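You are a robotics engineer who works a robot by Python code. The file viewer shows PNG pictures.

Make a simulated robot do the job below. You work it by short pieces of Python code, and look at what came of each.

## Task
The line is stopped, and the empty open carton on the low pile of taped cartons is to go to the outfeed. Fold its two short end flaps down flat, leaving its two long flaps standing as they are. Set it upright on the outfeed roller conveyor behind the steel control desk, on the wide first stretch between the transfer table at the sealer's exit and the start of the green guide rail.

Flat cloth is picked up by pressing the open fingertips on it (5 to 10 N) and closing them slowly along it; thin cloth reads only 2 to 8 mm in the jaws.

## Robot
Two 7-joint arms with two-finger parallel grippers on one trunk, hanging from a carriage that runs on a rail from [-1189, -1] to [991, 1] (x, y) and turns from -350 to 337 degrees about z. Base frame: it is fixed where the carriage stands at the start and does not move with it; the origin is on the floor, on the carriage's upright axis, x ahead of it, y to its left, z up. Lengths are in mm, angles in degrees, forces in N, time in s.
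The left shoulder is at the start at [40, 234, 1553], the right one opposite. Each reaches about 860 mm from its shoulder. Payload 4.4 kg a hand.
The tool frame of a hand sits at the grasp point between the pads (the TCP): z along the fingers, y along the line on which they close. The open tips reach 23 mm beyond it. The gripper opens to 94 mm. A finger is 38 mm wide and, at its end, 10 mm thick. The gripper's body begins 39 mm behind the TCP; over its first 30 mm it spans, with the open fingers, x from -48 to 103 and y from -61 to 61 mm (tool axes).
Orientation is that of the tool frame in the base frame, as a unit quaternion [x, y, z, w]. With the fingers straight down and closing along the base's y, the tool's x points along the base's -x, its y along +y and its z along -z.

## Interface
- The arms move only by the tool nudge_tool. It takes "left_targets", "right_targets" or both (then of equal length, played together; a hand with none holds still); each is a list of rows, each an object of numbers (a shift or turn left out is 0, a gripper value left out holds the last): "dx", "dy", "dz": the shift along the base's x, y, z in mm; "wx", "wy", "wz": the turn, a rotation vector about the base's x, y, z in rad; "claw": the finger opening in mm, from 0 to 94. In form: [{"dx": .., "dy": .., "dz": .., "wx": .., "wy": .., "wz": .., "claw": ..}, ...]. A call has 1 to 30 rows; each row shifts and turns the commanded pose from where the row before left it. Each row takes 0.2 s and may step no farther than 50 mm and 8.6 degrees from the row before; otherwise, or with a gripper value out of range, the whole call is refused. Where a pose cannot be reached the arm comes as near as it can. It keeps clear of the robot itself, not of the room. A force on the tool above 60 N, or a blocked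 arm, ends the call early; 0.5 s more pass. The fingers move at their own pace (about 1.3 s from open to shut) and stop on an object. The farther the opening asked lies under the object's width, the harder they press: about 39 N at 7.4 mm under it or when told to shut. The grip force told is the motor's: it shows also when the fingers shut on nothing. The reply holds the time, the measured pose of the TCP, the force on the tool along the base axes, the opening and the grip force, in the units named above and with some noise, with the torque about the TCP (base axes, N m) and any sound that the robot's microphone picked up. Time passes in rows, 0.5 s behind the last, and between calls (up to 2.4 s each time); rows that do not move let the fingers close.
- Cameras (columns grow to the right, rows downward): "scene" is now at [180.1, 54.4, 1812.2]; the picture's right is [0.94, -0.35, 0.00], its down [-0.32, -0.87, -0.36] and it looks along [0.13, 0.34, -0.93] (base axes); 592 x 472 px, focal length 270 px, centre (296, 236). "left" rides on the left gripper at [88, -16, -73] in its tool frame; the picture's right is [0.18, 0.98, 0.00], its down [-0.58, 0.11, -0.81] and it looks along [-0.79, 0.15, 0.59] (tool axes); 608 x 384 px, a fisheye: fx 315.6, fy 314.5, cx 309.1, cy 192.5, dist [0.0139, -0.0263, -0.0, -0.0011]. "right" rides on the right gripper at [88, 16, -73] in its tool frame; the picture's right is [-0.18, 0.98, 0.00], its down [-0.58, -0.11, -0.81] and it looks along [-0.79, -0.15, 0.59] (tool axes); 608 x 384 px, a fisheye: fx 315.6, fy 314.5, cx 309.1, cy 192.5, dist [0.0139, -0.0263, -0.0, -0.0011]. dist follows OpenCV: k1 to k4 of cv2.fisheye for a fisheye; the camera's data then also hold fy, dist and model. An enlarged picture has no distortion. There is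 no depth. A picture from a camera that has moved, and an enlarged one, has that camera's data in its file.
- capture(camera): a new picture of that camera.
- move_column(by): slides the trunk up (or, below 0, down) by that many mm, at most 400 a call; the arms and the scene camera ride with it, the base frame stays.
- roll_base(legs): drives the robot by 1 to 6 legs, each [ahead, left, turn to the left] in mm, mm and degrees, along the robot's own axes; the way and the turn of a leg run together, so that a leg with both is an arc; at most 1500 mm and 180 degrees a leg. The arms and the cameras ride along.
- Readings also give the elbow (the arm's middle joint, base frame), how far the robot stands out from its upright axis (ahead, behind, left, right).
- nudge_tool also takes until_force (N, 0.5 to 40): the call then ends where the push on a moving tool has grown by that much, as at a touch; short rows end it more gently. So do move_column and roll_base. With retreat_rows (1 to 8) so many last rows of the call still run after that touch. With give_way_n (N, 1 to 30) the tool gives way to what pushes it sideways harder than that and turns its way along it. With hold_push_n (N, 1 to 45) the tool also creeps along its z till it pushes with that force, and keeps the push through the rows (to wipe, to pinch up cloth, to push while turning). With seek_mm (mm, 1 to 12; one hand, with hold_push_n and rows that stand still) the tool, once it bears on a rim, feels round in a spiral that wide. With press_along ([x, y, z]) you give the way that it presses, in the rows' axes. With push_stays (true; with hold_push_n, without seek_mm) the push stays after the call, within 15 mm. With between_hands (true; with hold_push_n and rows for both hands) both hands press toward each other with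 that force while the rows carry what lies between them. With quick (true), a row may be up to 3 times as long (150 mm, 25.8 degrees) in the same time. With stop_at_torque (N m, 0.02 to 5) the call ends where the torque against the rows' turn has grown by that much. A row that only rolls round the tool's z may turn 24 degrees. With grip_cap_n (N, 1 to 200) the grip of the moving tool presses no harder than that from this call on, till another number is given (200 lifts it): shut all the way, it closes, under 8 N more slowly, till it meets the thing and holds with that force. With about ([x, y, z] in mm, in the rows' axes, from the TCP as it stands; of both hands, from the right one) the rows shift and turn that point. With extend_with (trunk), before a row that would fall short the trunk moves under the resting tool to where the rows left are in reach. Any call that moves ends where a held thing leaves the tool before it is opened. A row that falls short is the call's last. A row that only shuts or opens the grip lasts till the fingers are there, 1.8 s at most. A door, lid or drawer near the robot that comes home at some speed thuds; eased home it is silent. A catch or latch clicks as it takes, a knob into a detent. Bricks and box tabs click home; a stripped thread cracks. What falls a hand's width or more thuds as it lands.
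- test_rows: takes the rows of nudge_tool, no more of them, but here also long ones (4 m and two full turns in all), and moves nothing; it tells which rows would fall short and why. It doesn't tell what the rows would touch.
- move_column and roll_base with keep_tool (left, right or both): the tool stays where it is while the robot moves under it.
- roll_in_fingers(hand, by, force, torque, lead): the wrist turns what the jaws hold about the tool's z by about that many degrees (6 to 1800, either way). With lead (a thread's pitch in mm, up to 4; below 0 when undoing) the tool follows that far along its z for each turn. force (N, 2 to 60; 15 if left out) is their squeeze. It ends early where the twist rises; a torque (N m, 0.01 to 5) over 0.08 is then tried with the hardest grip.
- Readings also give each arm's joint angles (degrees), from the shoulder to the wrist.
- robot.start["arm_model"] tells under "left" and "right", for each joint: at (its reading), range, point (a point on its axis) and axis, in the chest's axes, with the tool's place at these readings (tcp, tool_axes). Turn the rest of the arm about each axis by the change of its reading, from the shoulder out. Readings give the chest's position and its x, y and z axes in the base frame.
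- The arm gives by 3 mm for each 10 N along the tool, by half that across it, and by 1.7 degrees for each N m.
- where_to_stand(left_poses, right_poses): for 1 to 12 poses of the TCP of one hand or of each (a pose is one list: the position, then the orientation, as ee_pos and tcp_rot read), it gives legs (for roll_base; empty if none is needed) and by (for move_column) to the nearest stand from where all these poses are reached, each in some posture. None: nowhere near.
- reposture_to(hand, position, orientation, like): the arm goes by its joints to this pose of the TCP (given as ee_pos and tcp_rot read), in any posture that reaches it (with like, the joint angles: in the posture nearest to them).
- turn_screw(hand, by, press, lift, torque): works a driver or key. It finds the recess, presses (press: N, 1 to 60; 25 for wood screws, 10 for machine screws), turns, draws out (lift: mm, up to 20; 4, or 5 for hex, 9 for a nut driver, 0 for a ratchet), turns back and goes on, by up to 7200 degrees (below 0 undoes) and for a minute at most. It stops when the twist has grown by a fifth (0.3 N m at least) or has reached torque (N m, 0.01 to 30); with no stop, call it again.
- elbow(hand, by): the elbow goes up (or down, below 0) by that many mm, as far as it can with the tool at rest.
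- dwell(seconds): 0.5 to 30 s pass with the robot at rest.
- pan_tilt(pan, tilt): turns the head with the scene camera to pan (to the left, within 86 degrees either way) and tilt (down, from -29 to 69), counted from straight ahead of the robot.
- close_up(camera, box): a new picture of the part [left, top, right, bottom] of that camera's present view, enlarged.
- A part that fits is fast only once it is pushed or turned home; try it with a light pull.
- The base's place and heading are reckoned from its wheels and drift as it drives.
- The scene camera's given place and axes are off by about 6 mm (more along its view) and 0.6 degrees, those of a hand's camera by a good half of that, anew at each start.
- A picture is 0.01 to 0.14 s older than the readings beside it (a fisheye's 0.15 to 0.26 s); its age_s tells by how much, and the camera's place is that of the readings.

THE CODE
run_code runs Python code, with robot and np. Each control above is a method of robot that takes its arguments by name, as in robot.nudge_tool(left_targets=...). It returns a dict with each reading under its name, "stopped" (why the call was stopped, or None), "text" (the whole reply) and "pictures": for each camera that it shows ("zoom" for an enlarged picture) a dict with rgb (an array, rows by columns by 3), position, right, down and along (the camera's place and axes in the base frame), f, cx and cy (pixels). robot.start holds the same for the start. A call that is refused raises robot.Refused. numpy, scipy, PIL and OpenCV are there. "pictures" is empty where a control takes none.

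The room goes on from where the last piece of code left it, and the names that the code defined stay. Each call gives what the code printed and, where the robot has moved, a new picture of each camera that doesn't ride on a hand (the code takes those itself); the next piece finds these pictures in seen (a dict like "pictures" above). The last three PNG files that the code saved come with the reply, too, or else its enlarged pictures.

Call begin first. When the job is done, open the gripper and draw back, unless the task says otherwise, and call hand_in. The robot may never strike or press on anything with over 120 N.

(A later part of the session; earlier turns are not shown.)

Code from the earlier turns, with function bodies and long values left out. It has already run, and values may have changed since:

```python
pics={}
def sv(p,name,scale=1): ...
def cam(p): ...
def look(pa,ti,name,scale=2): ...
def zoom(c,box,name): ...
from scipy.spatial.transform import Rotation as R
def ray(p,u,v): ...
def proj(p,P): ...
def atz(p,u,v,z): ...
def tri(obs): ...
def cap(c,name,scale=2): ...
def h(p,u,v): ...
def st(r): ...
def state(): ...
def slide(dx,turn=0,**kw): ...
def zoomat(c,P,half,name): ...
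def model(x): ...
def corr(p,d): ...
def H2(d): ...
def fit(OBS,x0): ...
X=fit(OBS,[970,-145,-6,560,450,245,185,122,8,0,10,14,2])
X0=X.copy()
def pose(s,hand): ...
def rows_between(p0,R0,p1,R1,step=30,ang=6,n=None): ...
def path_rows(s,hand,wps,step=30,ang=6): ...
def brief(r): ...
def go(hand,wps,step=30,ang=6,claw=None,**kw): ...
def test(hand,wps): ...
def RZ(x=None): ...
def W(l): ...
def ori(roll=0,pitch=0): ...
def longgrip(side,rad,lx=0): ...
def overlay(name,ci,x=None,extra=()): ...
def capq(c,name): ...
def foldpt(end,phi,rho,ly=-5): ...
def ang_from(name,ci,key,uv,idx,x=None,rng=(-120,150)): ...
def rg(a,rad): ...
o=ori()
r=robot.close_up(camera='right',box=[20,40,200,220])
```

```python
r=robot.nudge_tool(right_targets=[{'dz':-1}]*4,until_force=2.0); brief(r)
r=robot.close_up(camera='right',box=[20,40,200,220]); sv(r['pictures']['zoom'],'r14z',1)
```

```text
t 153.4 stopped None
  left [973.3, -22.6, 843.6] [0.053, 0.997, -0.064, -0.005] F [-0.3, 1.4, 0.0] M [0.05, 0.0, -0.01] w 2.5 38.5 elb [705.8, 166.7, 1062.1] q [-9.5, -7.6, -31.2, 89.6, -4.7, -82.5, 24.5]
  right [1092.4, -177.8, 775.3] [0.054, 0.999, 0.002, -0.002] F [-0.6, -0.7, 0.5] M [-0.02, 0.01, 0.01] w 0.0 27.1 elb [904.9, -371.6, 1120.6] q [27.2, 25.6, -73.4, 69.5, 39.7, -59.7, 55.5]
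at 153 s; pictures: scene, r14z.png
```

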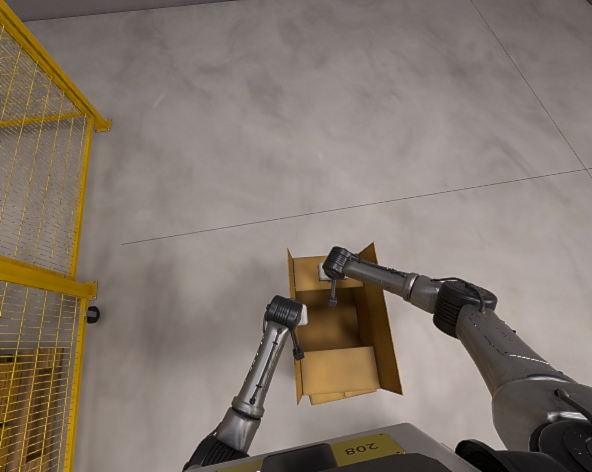

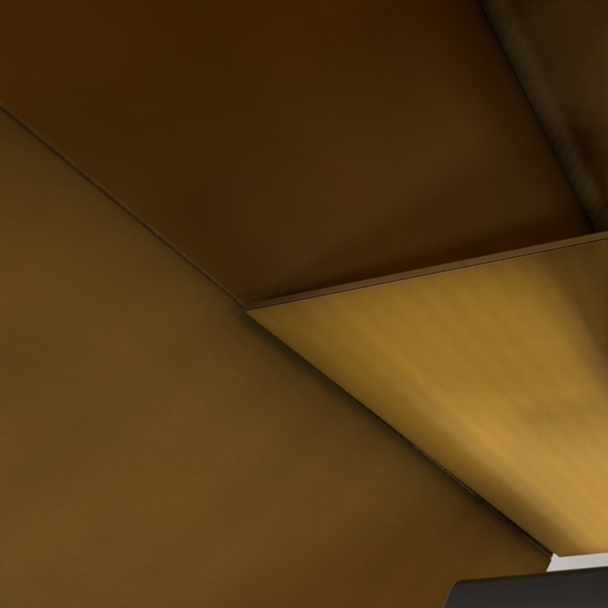

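```python
s=state(); p,Q=pose(s,'right')
r=go('right',[(p+[0,0,40],None),(W([120,-20,220]),ori()),rg(12,200)],step=20,ang=4); brief(r)
r=robot.nudge_tool(right_targets=[{'claw':50},{},{}])
robot.dwell(seconds=2)
X[9]=-89
zoomat('scene',W([0,0,40]),120,'f11'); overlay('f11',0)
capq('right','r15'); overlay('r15',2)
capq('left','l5'); overlay('l5',1)
```

```text
t 159.1 stopped None
  left [973.2, -22.7, 843.6] [0.053, 0.997, -0.064, -0.005] F [0.2, -0.2, 0.3] M [0.07, 0.05, -0.03] w 2.5 39.0 elb [702.6, 170.0, 1059.5] q [-9.5, -7.6, -31.2, 89.7, -4.8, -82.5, 24.6]
  right [938.9, -316.9, 938.6] [0.057, 0.993, 0.104, 0.003] F [-0.7, 0.6, 0.3] M [0.01, -0.05, -0.03] w 0.0 26.9 elb [782.9, -576.1, 1278.0] q [14.2, 69.7, -69.7, 120.4, 45.2, -49.9, 63.0]
at 163 s; pictures: scene, f11.png, r15.png, l5.png
```

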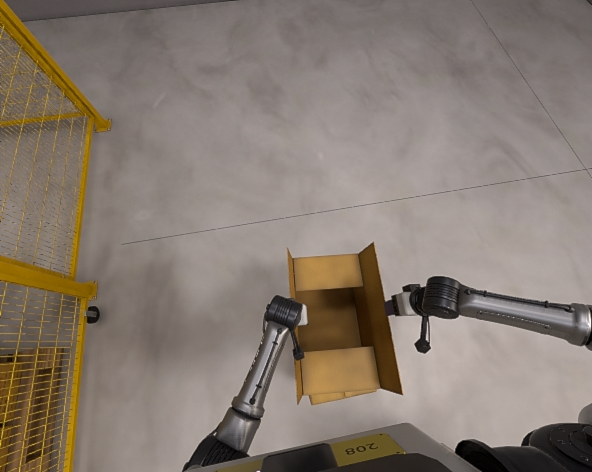

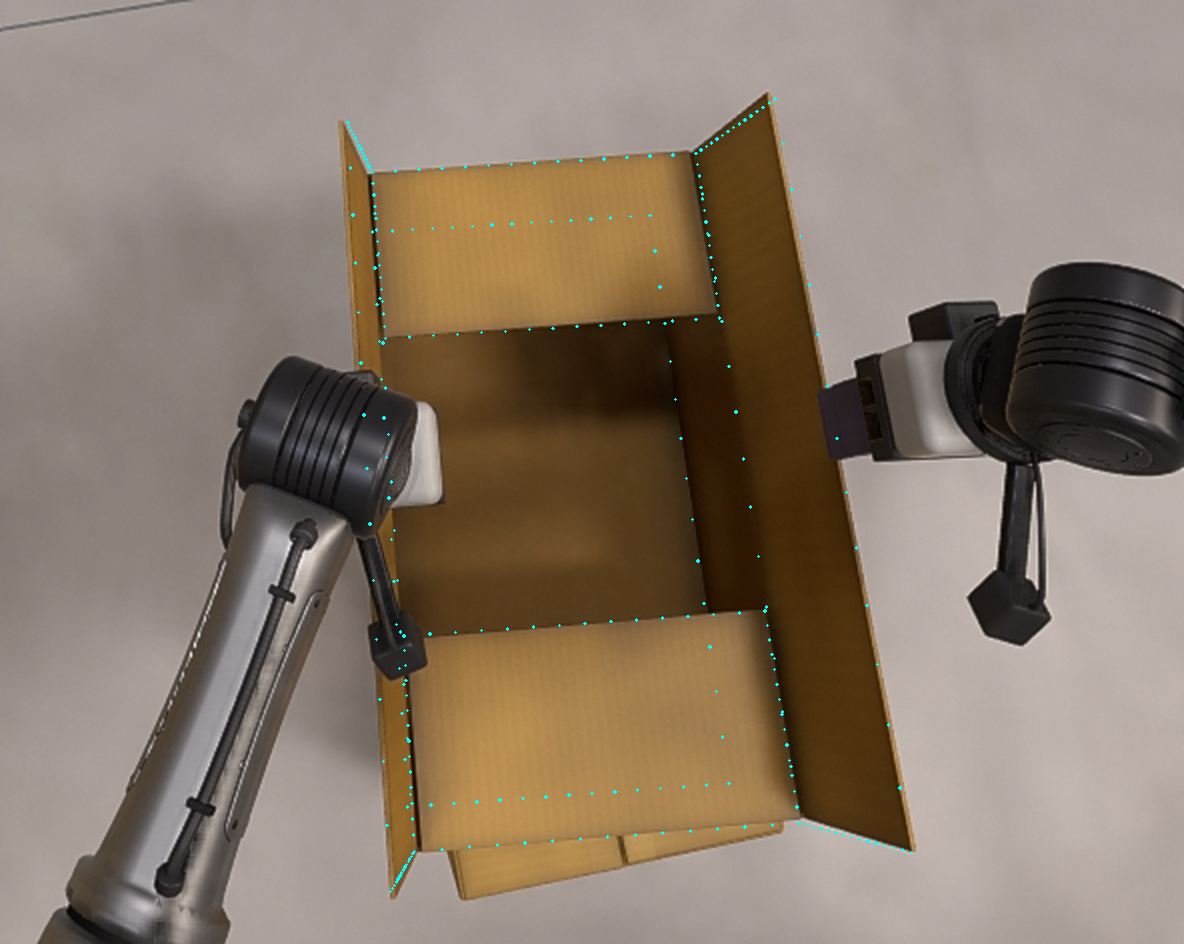

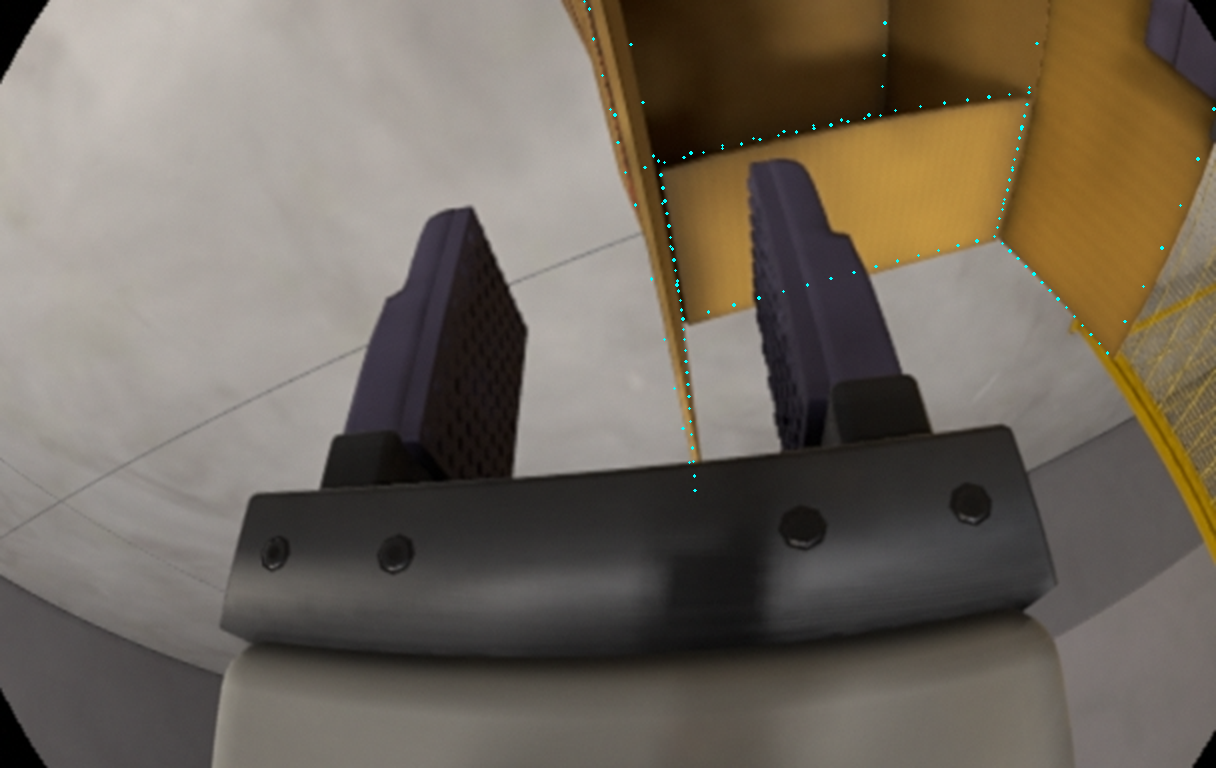

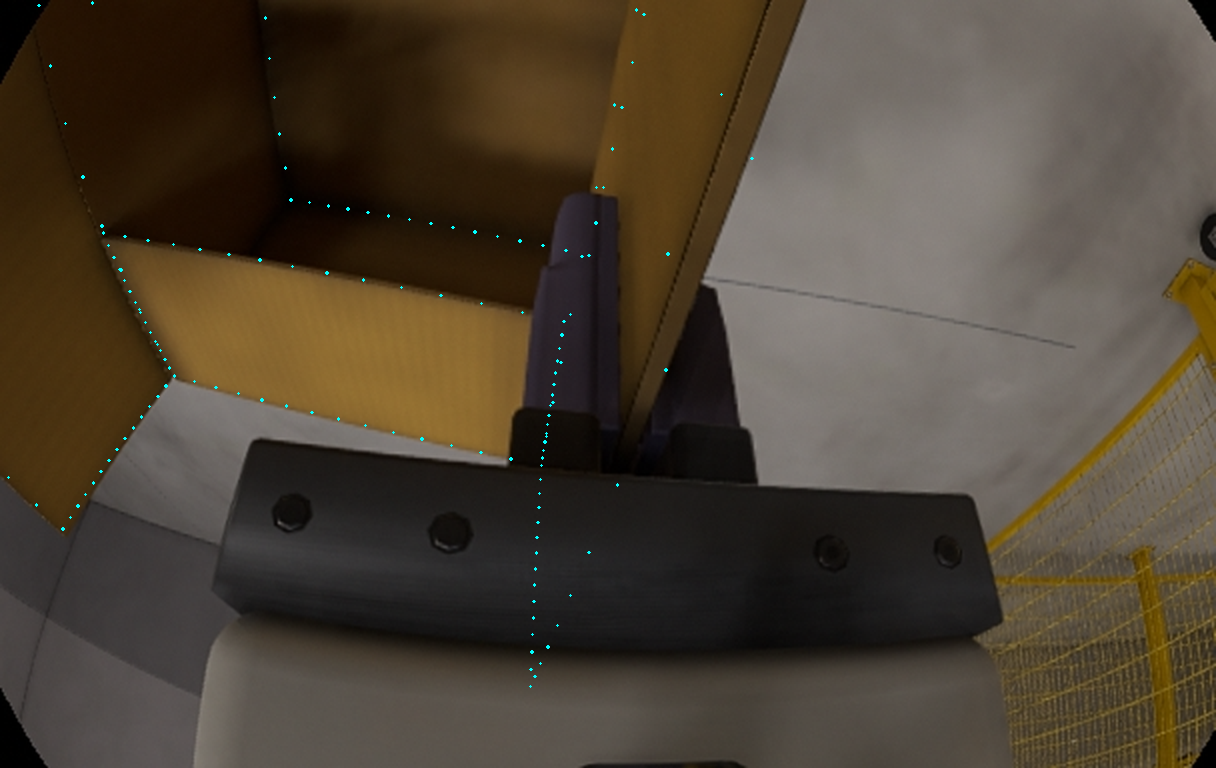

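```python
r=go('right',[rg(12.3,102)],step=15,until_force=3); brief(r)
r=robot.nudge_tool(right_targets=[{'claw':20},{},{}])
capq('right','r16'); overlay('r16',2)
```

```text
t 167.4 stopped None
  left [973.2, -22.7, 843.6] [0.053, 0.996, -0.065, -0.005] F [-0.7, 0.7, -0.3] M [0.0, 0.01, -0.03] w 2.5 39.0 elb [702.6, 170.0, 1059.5] q [-9.5, -7.6, -31.2, 89.7, -4.7, -82.5, 24.5]
  right [942.1, -298.2, 845.1] [0.057, 0.993, 0.107, 0.007] F [-0.6, -0.3, -0.6] M [0.03, -0.02, 0.0] w 49.9 0.2 elb [787.6, -536.9, 1211.1] q [11.4, 58.0, -71.3, 104.1, 41.1, -43.9, 59.6]
at 169 s; pictures: scene, r16.png
```

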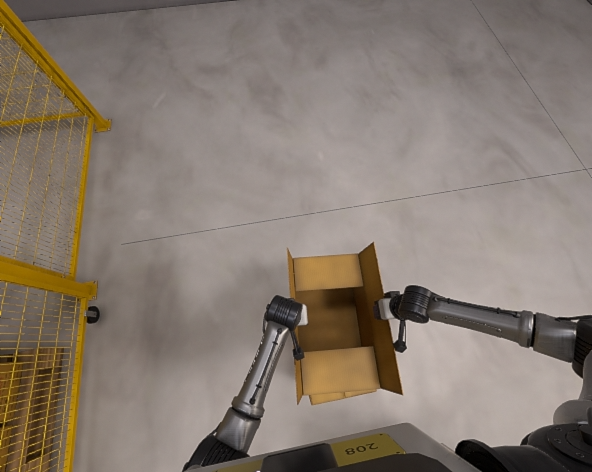

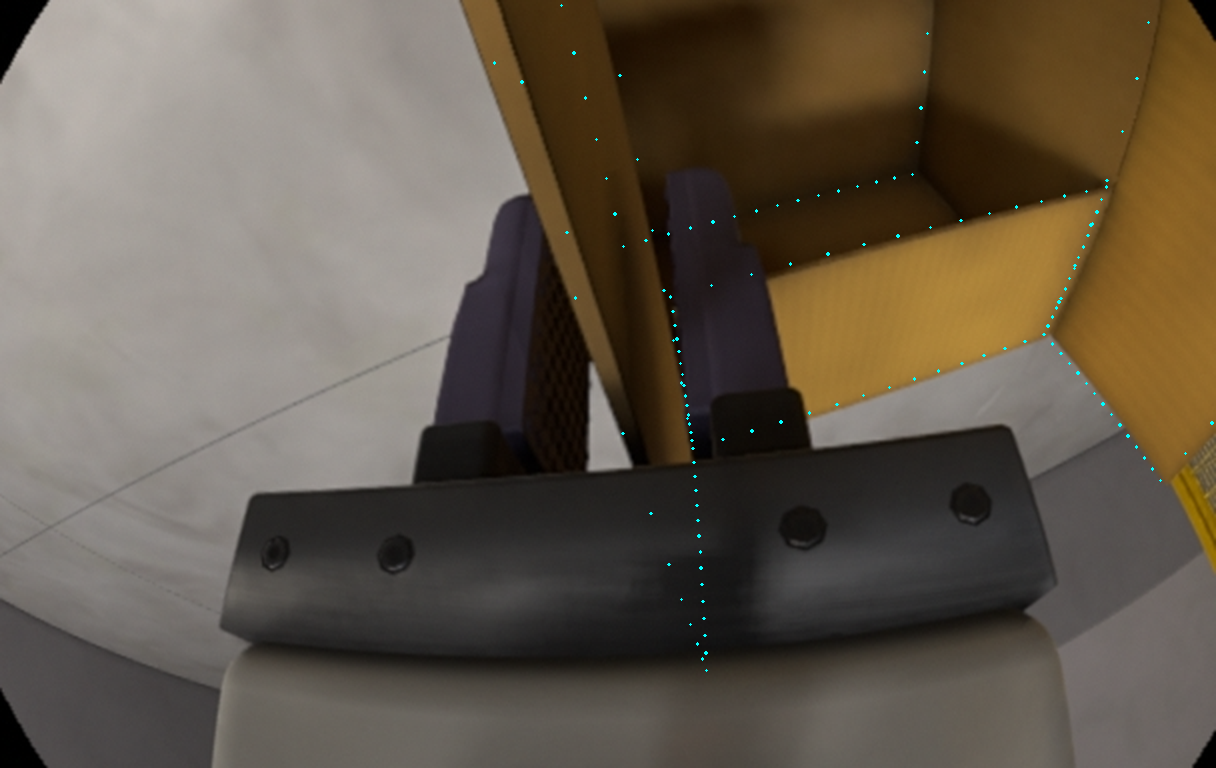

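```python
r=robot.nudge_tool(right_targets=[{'claw':8},{},{'claw':0},{},{},{},{}],grip_cap_n=30); brief(r)
S_grip=state(); XG=X.copy()
r=robot.move_column(by=30,until_force=15); brief(r)
s=robot.dwell(seconds=1.5); print(s['left_mean force'],s['right_mean force'])
capq('right','r17'); capq('left','l6')
zoomat('scene',W([0,0,70]),120,'f12')
```

```text
t 170.9 stopped None
  left [973.4, -22.6, 843.7] [0.052, 0.997, -0.061, -0.003] F [1.6, 1.5, -0.7] M [0.19, -0.03, -0.03] w 2.5 38.9 elb [702.6, 170.0, 1059.5] q [-9.5, -7.6, -31.3, 89.7, -5.0, -82.6, 24.6]
  right [941.0, -297.7, 842.9] [0.052, 0.993, 0.102, 0.008] F [-1.7, -2.2, 0.3] M [-0.23, -0.06, 0.15] w 2.5 39.3 elb [789.4, -536.3, 1213.6] q [11.5, 57.8, -71.4, 104.1, 40.5, -44.6, 59.6]
  left_mean force [0.46, 1.32, 0.01]
  right_mean force [-0.68, -1.31, 0.09]
t 174.0 stopped None
  left [972.2, -22.7, 872.9] [0.051, 0.997, -0.06, -0.003] F [1.3, 2.4, -1.5] M [0.27, -0.02, 0.06] w 2.5 38.7 elb [705.4, 168.0, 1090.7] q [-9.5, -7.6, -31.3, 89.7, -5.1, -82.6, 24.8]
  right [942.2, -298.4, 874.1] [0.052, 0.993, 0.102, 0.007] F [-2.2, -1.8, -1.2] M [-0.22, 0.02, 0.27] w 2.5 39.1 elb [793.8, -538.0, 1242.2] q [12.5, 57.9, -72.7, 104.1, 40.6, -44.2, 60.0]
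[1.42, 1.92, -1.32] [-1.29, -1.67, -1.5]
at 175 s; pictures: scene, r17.png, l6.png, f12.png
```

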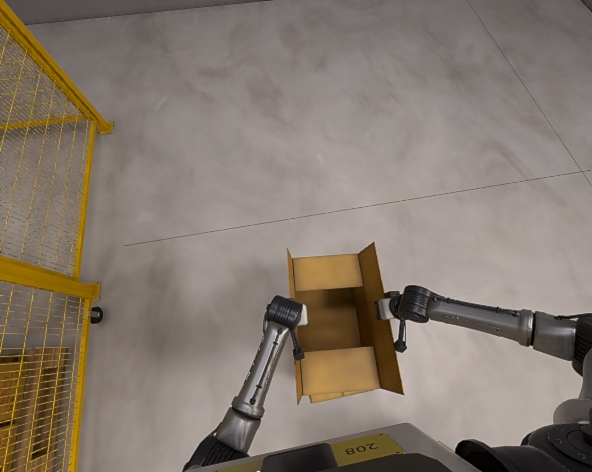

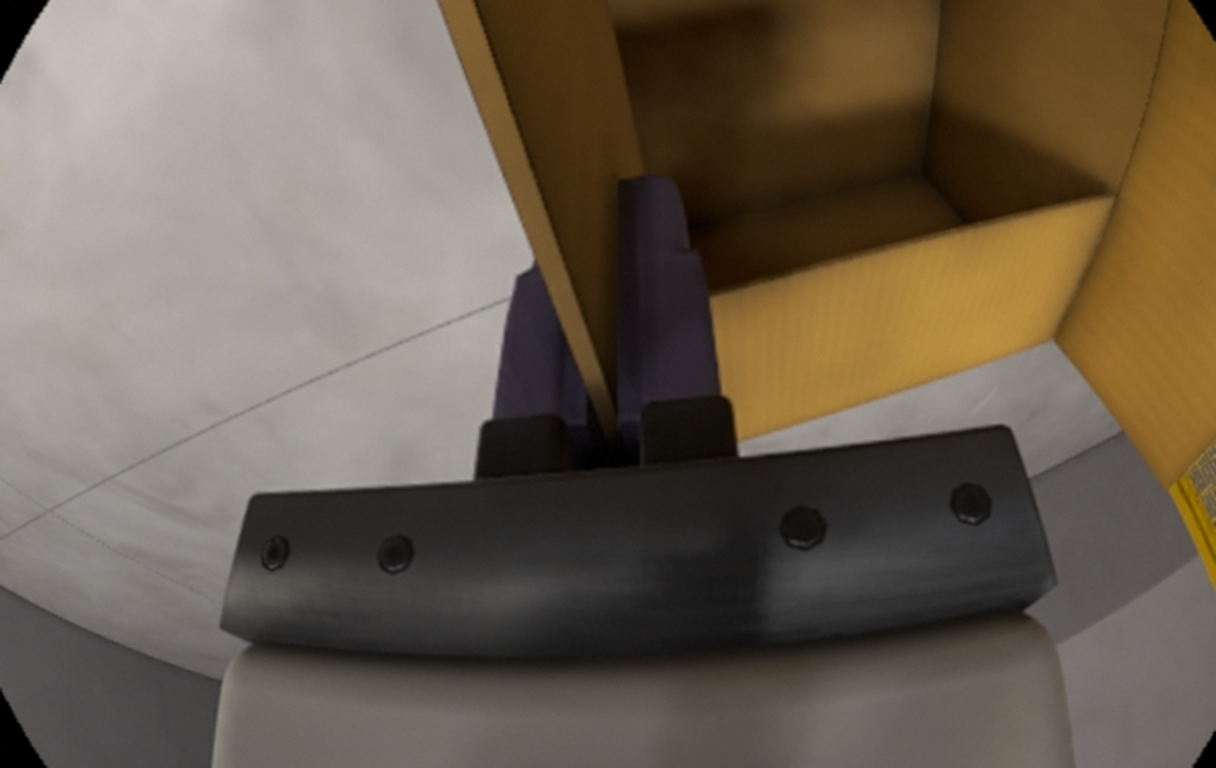

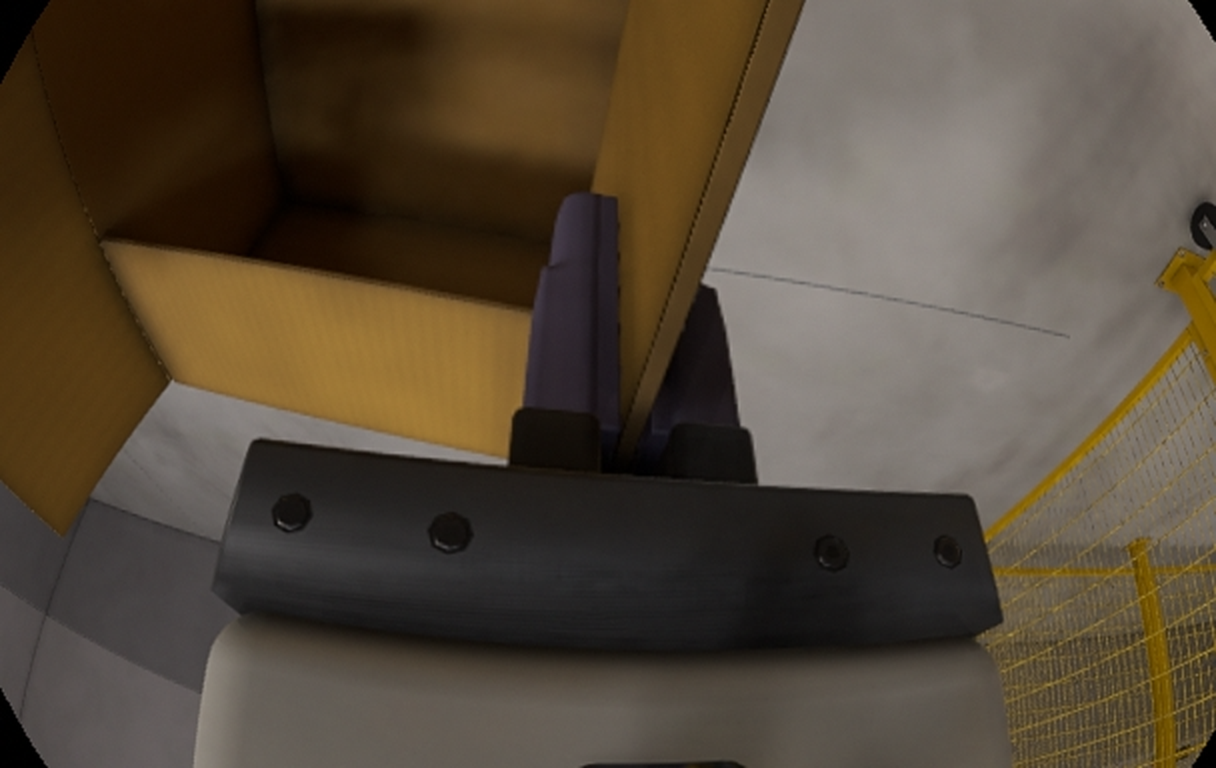

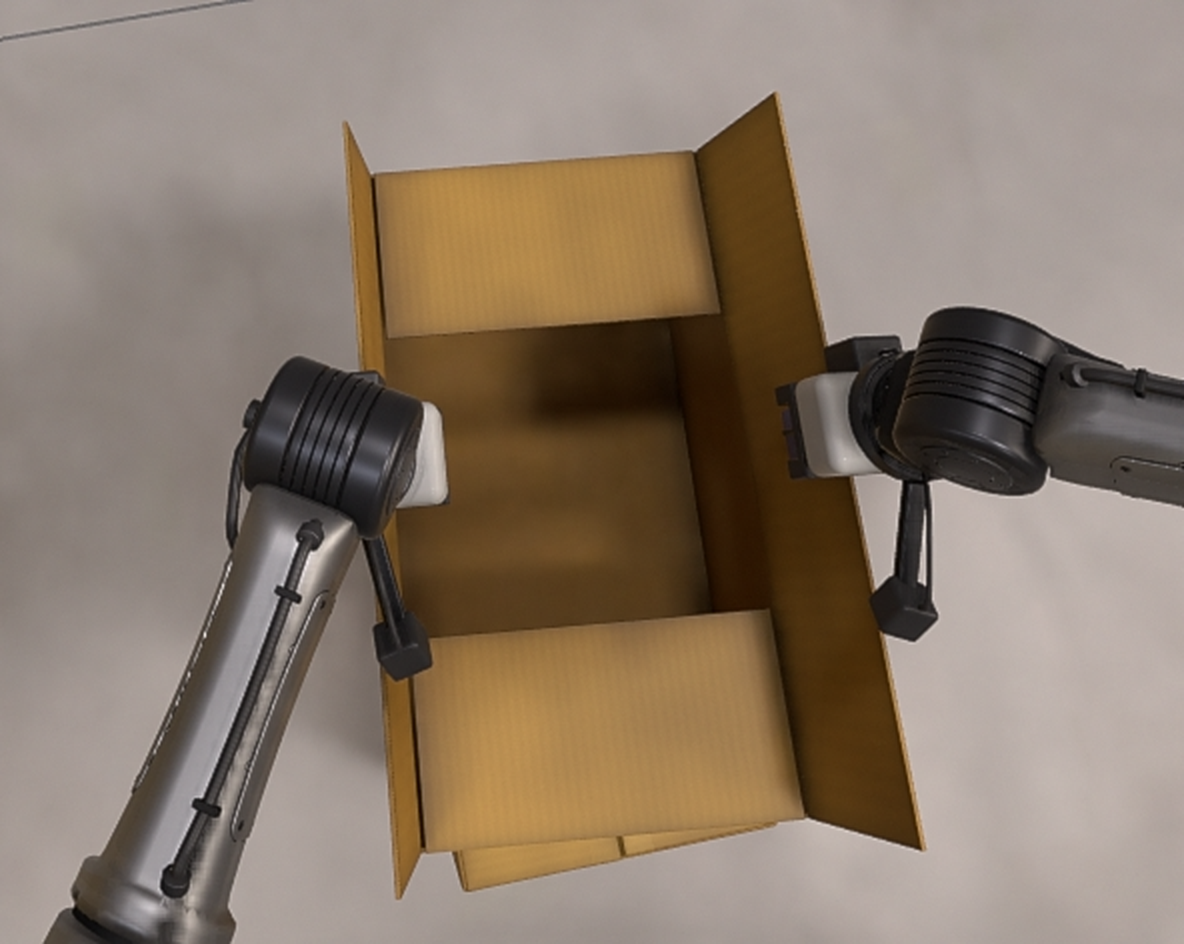

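```python
# carton pose in the hands' frames
pl,Rl=pose(S_grip,'left'); pr,Rr=pose(S_grip,'right')
Cg=np.array([XG[0],XG[1],XG[3]]); Rg=RZ(XG)
REL={'left':(Rl.inv().apply(Cg-pl),Rl.inv()*Rg),'right':(Rr.inv().apply(Cg-pr),Rr.inv()*Rg)}
def carton(s):
    ps=[];Rs=[]
    for hd in REL:
        p,Q=pose(s,hd); ps.append(p+Q.apply(REL[hd][0])); Rs.append((Q*REL[hd][1]).as_quat())
    return np.mean(ps,0),R.from_quat(Rs).mean()
def both_rows(s,dp,dyaw,step=12,ang=1.5,rv=None):
    C,_=carton(s); dp=np.array(dp,float)
    rv=np.array([0,0,np.radians(dyaw)]) if rv is None else np.array(rv)
    n=max(1,int(np.ceil(max(np.linalg.norm(dp)/step,np.degrees(np.linalg.norm(rv))/ang))))
    out={}
    for hd in ('left','right'):
        p,Q=pose(s,hd); prev=p; rows=[]
        for i in range(1,n+1):
            q=C+dp*i/n+R.from_rotvec(rv*i/n).apply(p-C)
            rows.append(dict(zip(['dx','dy','dz','wx','wy','wz'],map(float,np.r_[q-prev,rv/n])))); prev=q
        out[hd+'_targets']=rows
    return out
r=robot.move_column(by=170); brief(r)
s=state(); C,Q=carton(s); print(C,Q.as_euler('xyz',degrees=True),s['chest position'])
rows=both_rows(s,[700+430-C[0],-182-C[1],30],26.3,step=9,ang=1.2)
print(len(rows['left_targets']),robot.test_rows(**rows)['text'])
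```

```text
t 178.1 stopped None
  left [972.3, -21.9, 1043.1] [0.053, 0.997, -0.06, -0.003] F [0.0, 2.1, -1.6] M [0.18, 0.03, -0.03] w 2.5 38.7 elb [702.5, 167.6, 1258.6] q [-9.5, -7.6, -31.2, 89.8, -5.0, -82.8, 24.6]
  right [942.2, -298.4, 1044.3] [0.054, 0.993, 0.103, 0.006] F [-0.3, -2.2, -1.1] M [-0.18, 0.0, 0.2] w 2.5 39.1 elb [793.9, -537.0, 1411.4] q [12.6, 58.1, -72.9, 104.4, 40.5, -44.2, 60.4]
[ 957.64897301 -155.29653403  766.06198494] [ 0.04940765  0.1290494  -6.60164672] [696.4, 0.1, 1627.5]
22 every row is in reach
at 179 s; pictures: scene
```

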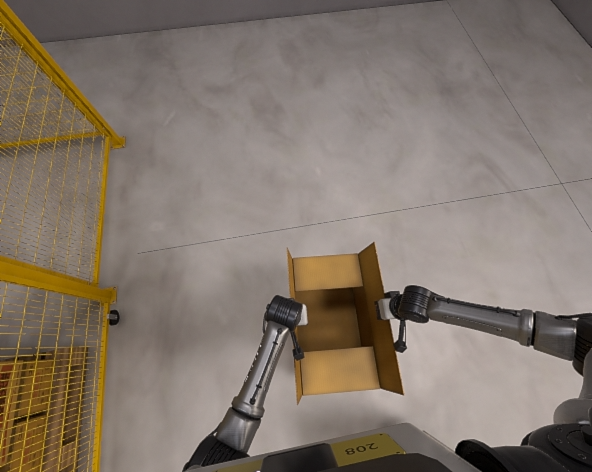

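```python
r=robot.nudge_tool(**rows); brief(r)
s=robot.dwell(seconds=1); print(s['left_mean force'],s['right_mean force'])
C,Q=carton(s); print(C,Q.as_euler('xyz',degrees=True),s['stands out'])
zoomat('scene',C+[0,0,200],130,'g0')
```

```text
t 183.5 stopped None
  left [1084.1, -57.8, 1073.3] [-0.177, 0.982, -0.058, 0.011] F [-0.1, 2.5, -2.0] M [0.29, -0.04, 0.04] w 2.5 38.9 elb [817.7, 156.9, 1266.9] q [8.3, -9.5, -35.0, 76.9, 0.8, -83.5, 56.5]
  right [1178.8, -318.1, 1074.9] [-0.176, 0.979, 0.104, -0.016] F [0.1, -2.3, -2.1] M [-0.22, 0.02, 0.28] w 2.5 39.2 elb [935.4, -462.6, 1403.9] q [39.7, 41.6, -72.7, 69.1, 74.2, -59.6, 2.1]
[0.05, 2.2, -1.5] [-0.17, -2.47, -1.45]
[1129.01180813 -182.28917738  796.98809813] [ 0.05488365  0.02647703 19.8369485 ] [548.0, 94.0, 300.0, 536.0]
at 184 s; pictures: scene, g0.png
```

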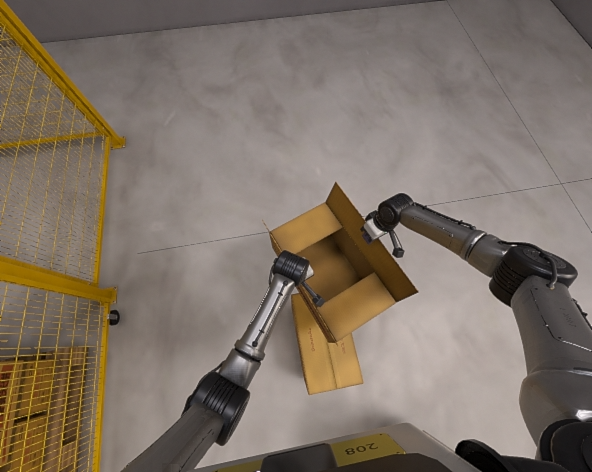

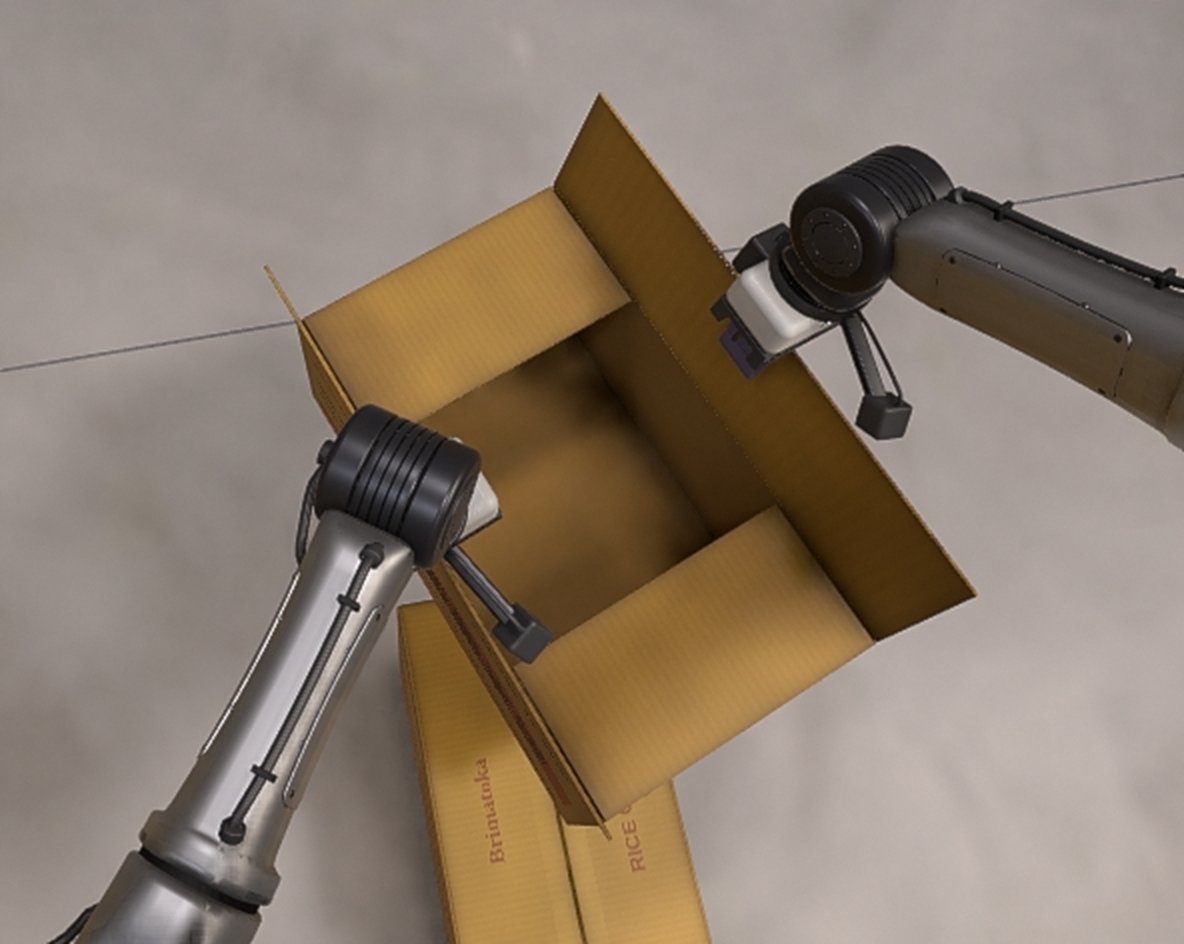

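```python
r=robot.roll_base(legs=[[0,0,80]]); brief(r)
sv(robot.capture(camera='scene')['pictures']['scene'],'g1',1)
if not r['stopped']:
    r=robot.roll_base(legs=[[0,0,80]]); brief(r)
s=robot.dwell(seconds=1); print(s['left_mean force'],s['right_mean force'])
C,Q=carton(s); print(C,Q.as_euler('xyz',degrees=True),s['robot x, y, heading'],s['chest position'])
look(5,55,'g2')
```

```text
t 188.2 stopped None
  left [809.7, 373.2, 1073.5] [0.775, -0.629, 0.039, -0.048] F [-1.8, 0.2, -1.0] M [0.06, 0.17, -0.03] w 2.5 38.6 elb [559.2, 139.7, 1270.5] q [8.2, -9.4, -34.9, 77.1, 1.0, -83.4, 56.2]
  right [1081.5, 429.1, 1075.3] [0.772, -0.627, -0.067, 0.079] F [3.4, 0.1, -1.8] M [-0.05, -0.26, 0.2] w 2.5 39.3 elb [1189.4, 166.4, 1405.7] q [39.7, 41.6, -72.8, 69.1, 74.0, -59.6, 2.3]
t 191.9 stopped None
  left [347.5, 173.6, 1075.7] [0.998, 0.02, -0.001, -0.061] F [0.1, -1.2, -0.9] M [-0.05, 0.01, 0.0] w 2.5 38.8 elb [535.4, -112.1, 1269.5] q [8.2, -9.4, -34.9, 77.2, 1.0, -83.5, 56.2]
  right [338.6, 451.8, 1073.5] [0.995, 0.019, 0.0, 0.102] F [0.2, 1.2, -0.6] M [0.05, 0.02, 0.0] w 2.5 39.3 elb [612.9, 510.5, 1402.1] q [39.6, 41.6, -72.8, 69.3, 73.9, -59.5, 2.4]
[-0.19, -0.33, -1.46] [0.21, 0.71, -1.33]
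[343.59240192 308.21076222 795.80966655] [-7.57696982e-02  1.17606099e-01 -1.78332836e+02] [699.3, -1.2, 161.8] [697.5, -0.2, 1630.0]
g2 {'position': [471.5, 67.8, 1905.2], 'right': [0.23, 0.973, -0.0], 'down': [0.798, -0.189, -0.573], 'along': [-0.558, 0.132, -0.819], 'f': 270.0, 'cx': 296.0, 'cy': 236.0, 'age_s': 0.04, 'rgb': (472, 592, 3)}
at 194 s; pictures: scene, g1.png, g2.png
```

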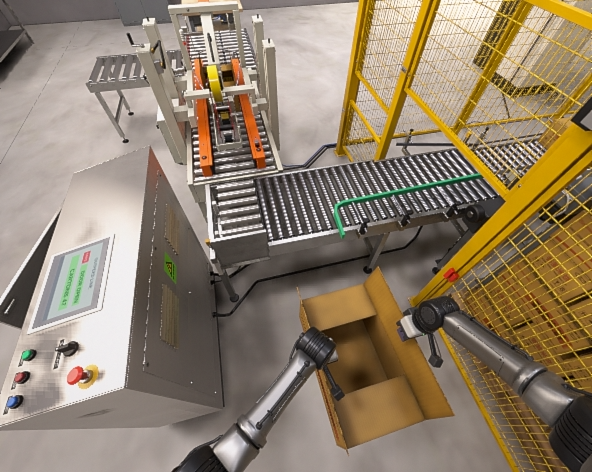

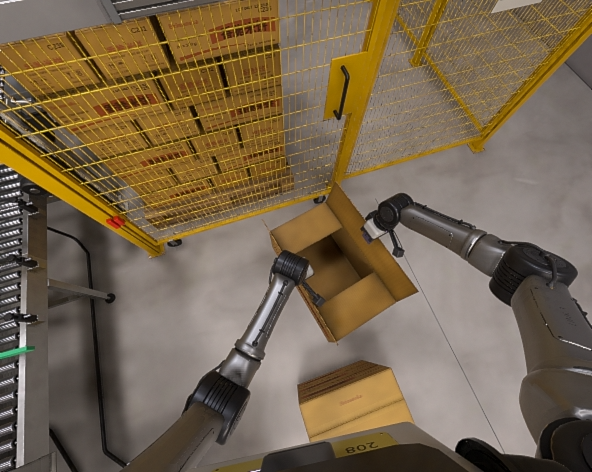

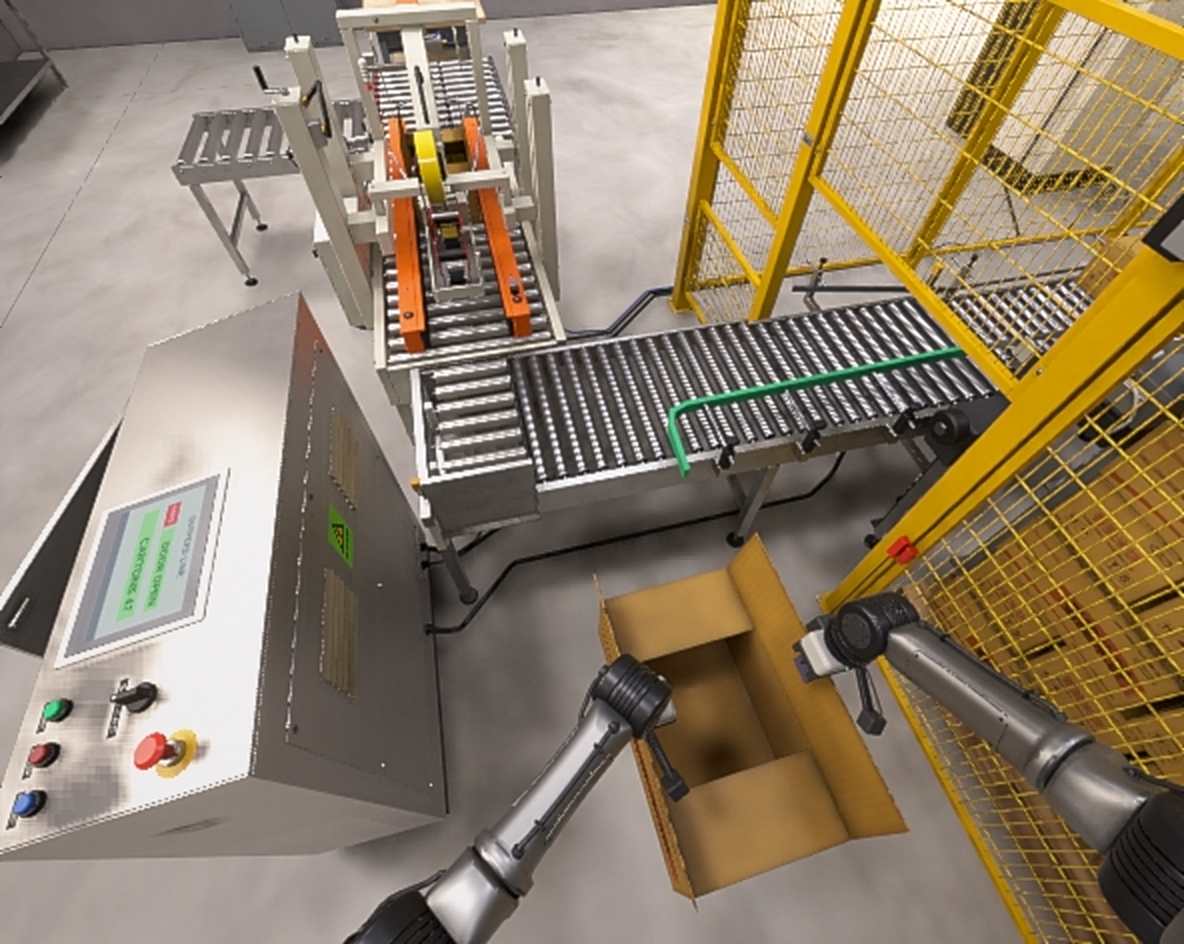

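```python
zoomat('scene',[-640,320,640],80,'g3')
r=slide(-500); brief(r)
s=state(); C,Q=carton(s); print(C,Q.as_euler('xyz',degrees=True),s['robot x, y, heading'],s['chest position'])
robot.pan_tilt(pan=0,tilt=60)
zoomat('scene',[-620,320,640],100,'g4')
capq('right','r18')
```

```text
t 197.7 stopped None
  left [-149.0, 171.9, 1073.7] [0.998, 0.023, -0.002, -0.06] F [-0.1, -1.3, -1.3] M [-0.05, 0.04, -0.02] w 2.5 38.4 elb [43.0, -111.2, 1268.5] q [8.2, -9.4, -35.0, 77.1, 0.9, -83.5, 56.3]
  right [-158.3, 449.4, 1074.7] [0.994, 0.022, 0.0, 0.103] F [-0.5, -0.2, -1.5] M [0.05, 0.01, 0.04] w 2.5 39.2 elb [119.5, 512.0, 1404.0] q [39.6, 41.6, -72.8, 69.3, 73.9, -59.5, 2.5]
[-153.90364173  305.77206565  796.38182453] [ 4.33617548e-02  5.53504348e-02 -1.77928317e+02] [202.7, 3.7, 161.9] [201.5, -0.2, 1629.2]
at 199 s; pictures: scene, g3.png, g4.png, r18.png
```

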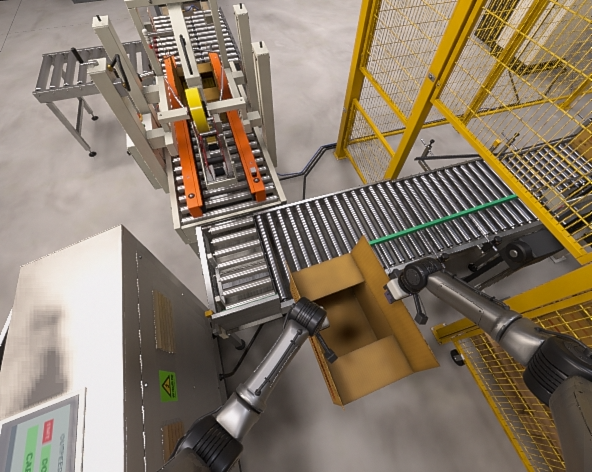

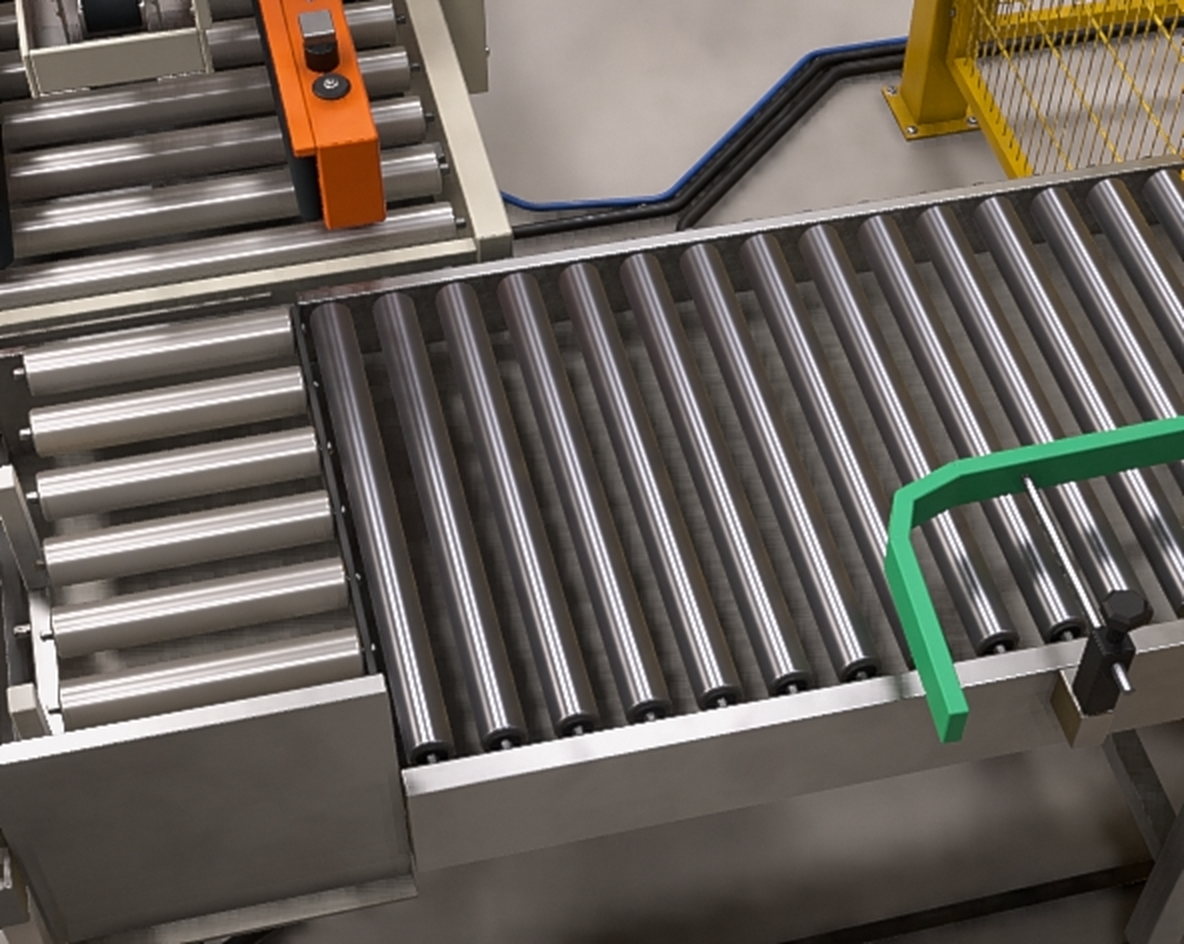

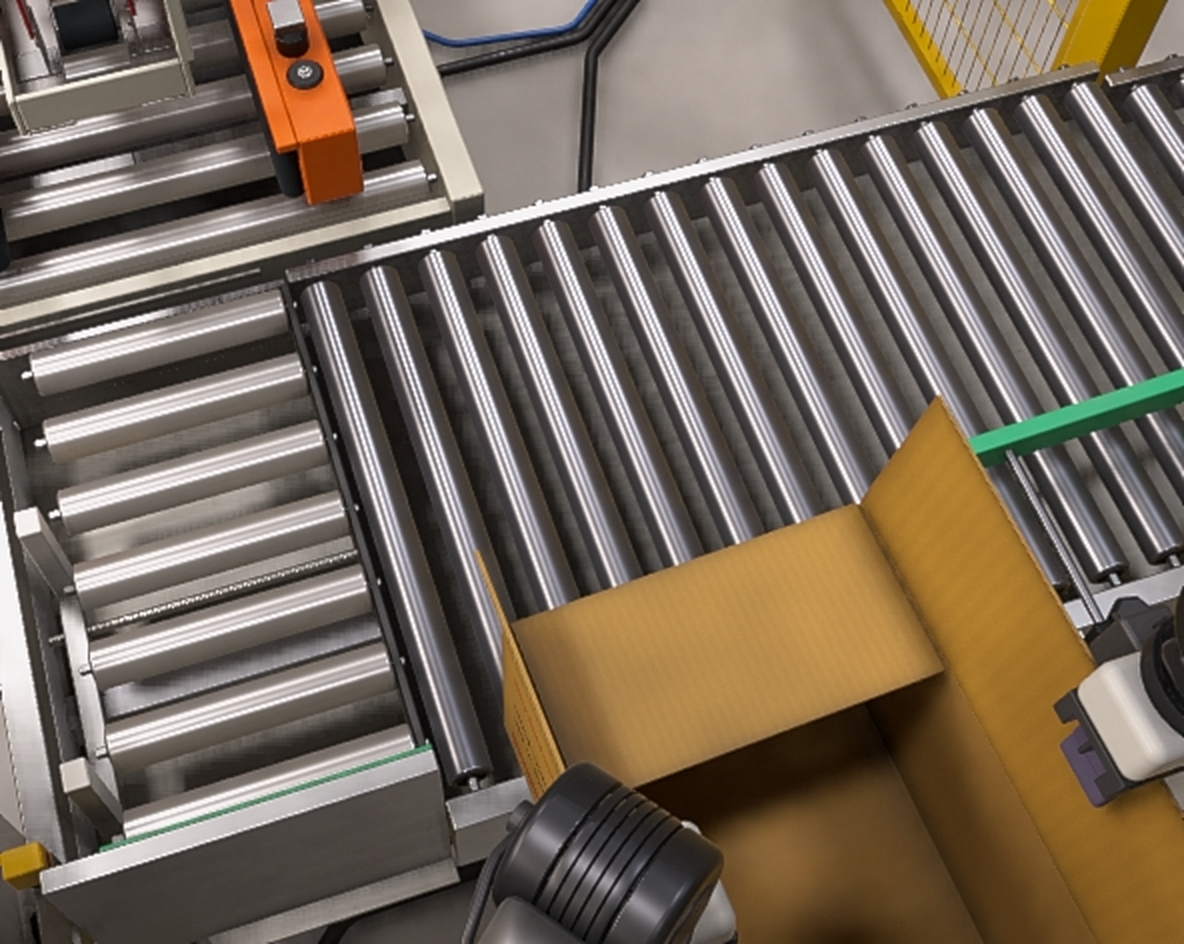

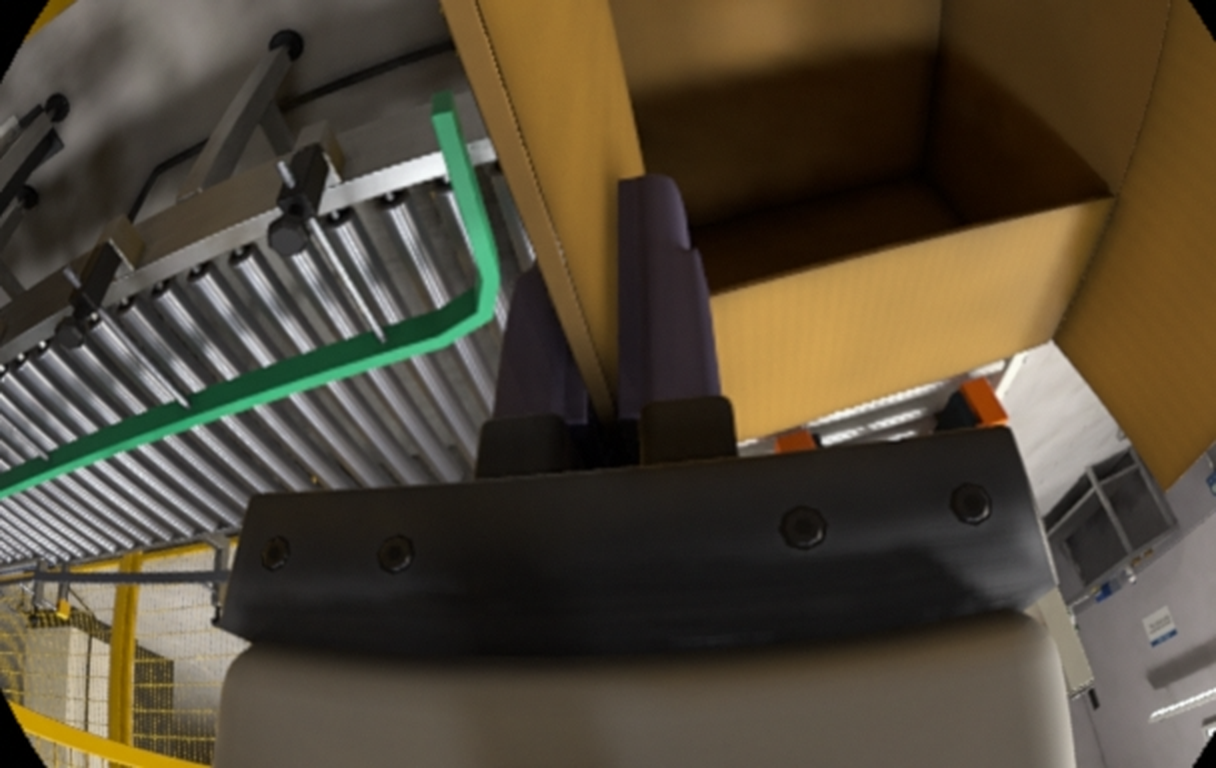

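```python
cs=lambda n: corr(pics[n],X0[13:19])
g3,g4,cz,dz_=cs('g3'),cs('g4'),cs('c0z'),cs('d0z'); r18=corr(pics['r18'],X0[25:31])
T={
'r1 near axle':[h(g3,431,759),h(g4,473,783),(cz,313,422),(dz_,314,461)],
'r1 near axle (new only)':[h(g3,431,759),h(g4,473,783)],
'r1 near top':[h(g3,430,742),h(g4,472,765)],
'r1 far top':[h(g3,329,304),h(g4,321,283)],
'r2 far top':[h(g3,393,294),h(g4,379,267)],
'r6 far top':[h(g3,639,254),h(g4,608,207)],
'far frame corner':[h(g3,298,295),h(g4,287,272)],
'near frame corner':[h(g3,406,795),h(g4,455,828)],
'near frame inner':[h(g3,402,770),h(g4,448,800)],
'green tip top':[h(g3,958,713),(cz,483,373),(dz_,500,412)],
'green tip top2':[h(g3,958,713),h(r18,442,113)],
'green bend':[h(g3,897,494),h(r18,496,316)],
'orange top':[h(g3,379,140),h(g4,355,129)],
'tt plate':[h(g3,386,688),h(g4,438,768)],
}
for k,v in T.items(): print(k,*tri(v))
for nm,p,pts in [('g3',g3,[(430,742),(505,728),(576,714),(648,700),(719,686),(790,671),(859,657),(996,630),(329,304),(393,294),(456,283),(518,274),(579,264),(639,254),(700,245),(760,235)]),('g4',g4,[(472,765),(1107,562),(321,283),(379,267),(437,251),(494,236),(552,221),(608,207),(664,192),(718,178)])]:
    print(nm,[atz(*h(p,*q),650)[:2].round().tolist() for q in pts])
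```

```text
r1 near axle [-382.4  144.7  636.2] [1.6, 1.3, 1.9, 1.5]
r1 near axle (new only) [-382.4  144.6  635.7] [1.4, 1.4]
r1 near top [-395.6  147.1  639.5] [2.1, 2.1]
r1 far top [-881.4  144.2  649. ] [2.2, 2.2]
r2 far top [-884.8  202.2  645.8] [1.4, 1.4]
r6 far top [-883.4  432.3  649.2] [1.6, 1.6]
far frame corner [-911.7  118.   637.5] [1.1, 1.1]
near frame corner [-350.6  120.1  641.4] [1.6, 1.6]
near frame inner [-373.7  121.1  641.2] [1.6, 1.6]
green tip top [-277.9  517.6  718.5] [3.5, 4.3, 1.7]
green tip top2 [-274.2  520.6  723.6] [2.3, 2.3]
green bend [-489.2  542.2  721.8] [0.6, 0.6]
orange top [-966.2  211.2  752.5] [0.2, 0.2]
tt plate [-363.5  116.6  762.6] [0.9, 0.9]
g3 [[-388.0, 144.0], [-388.0, 203.0], [-389.0, 259.0], [-389.0, 316.0], [-390.0, 374.0], [-391.0, 432.0], [-392.0, 489.0], [-393.0, 604.0], [-880.0, 142.0], [-880.0, 200.0], [-882.0, 259.0], [-881.0, 316.0], [-881.0, 373.0], [-882.0, 430.0], [-881.0, 488.0], [-882.0, 546.0]]
g4 [[-392.0, 149.0], [-397.0, 718.0], [-881.0, 146.0], [-882.0, 203.0], [-883.0, 261.0], [-884.0, 318.0], [-884.0, 377.0], [-883.0, 434.0], [-884.0, 492.0], [-884.0, 549.0]]
at 199 s; pictures: none, as the robot has not moved
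```

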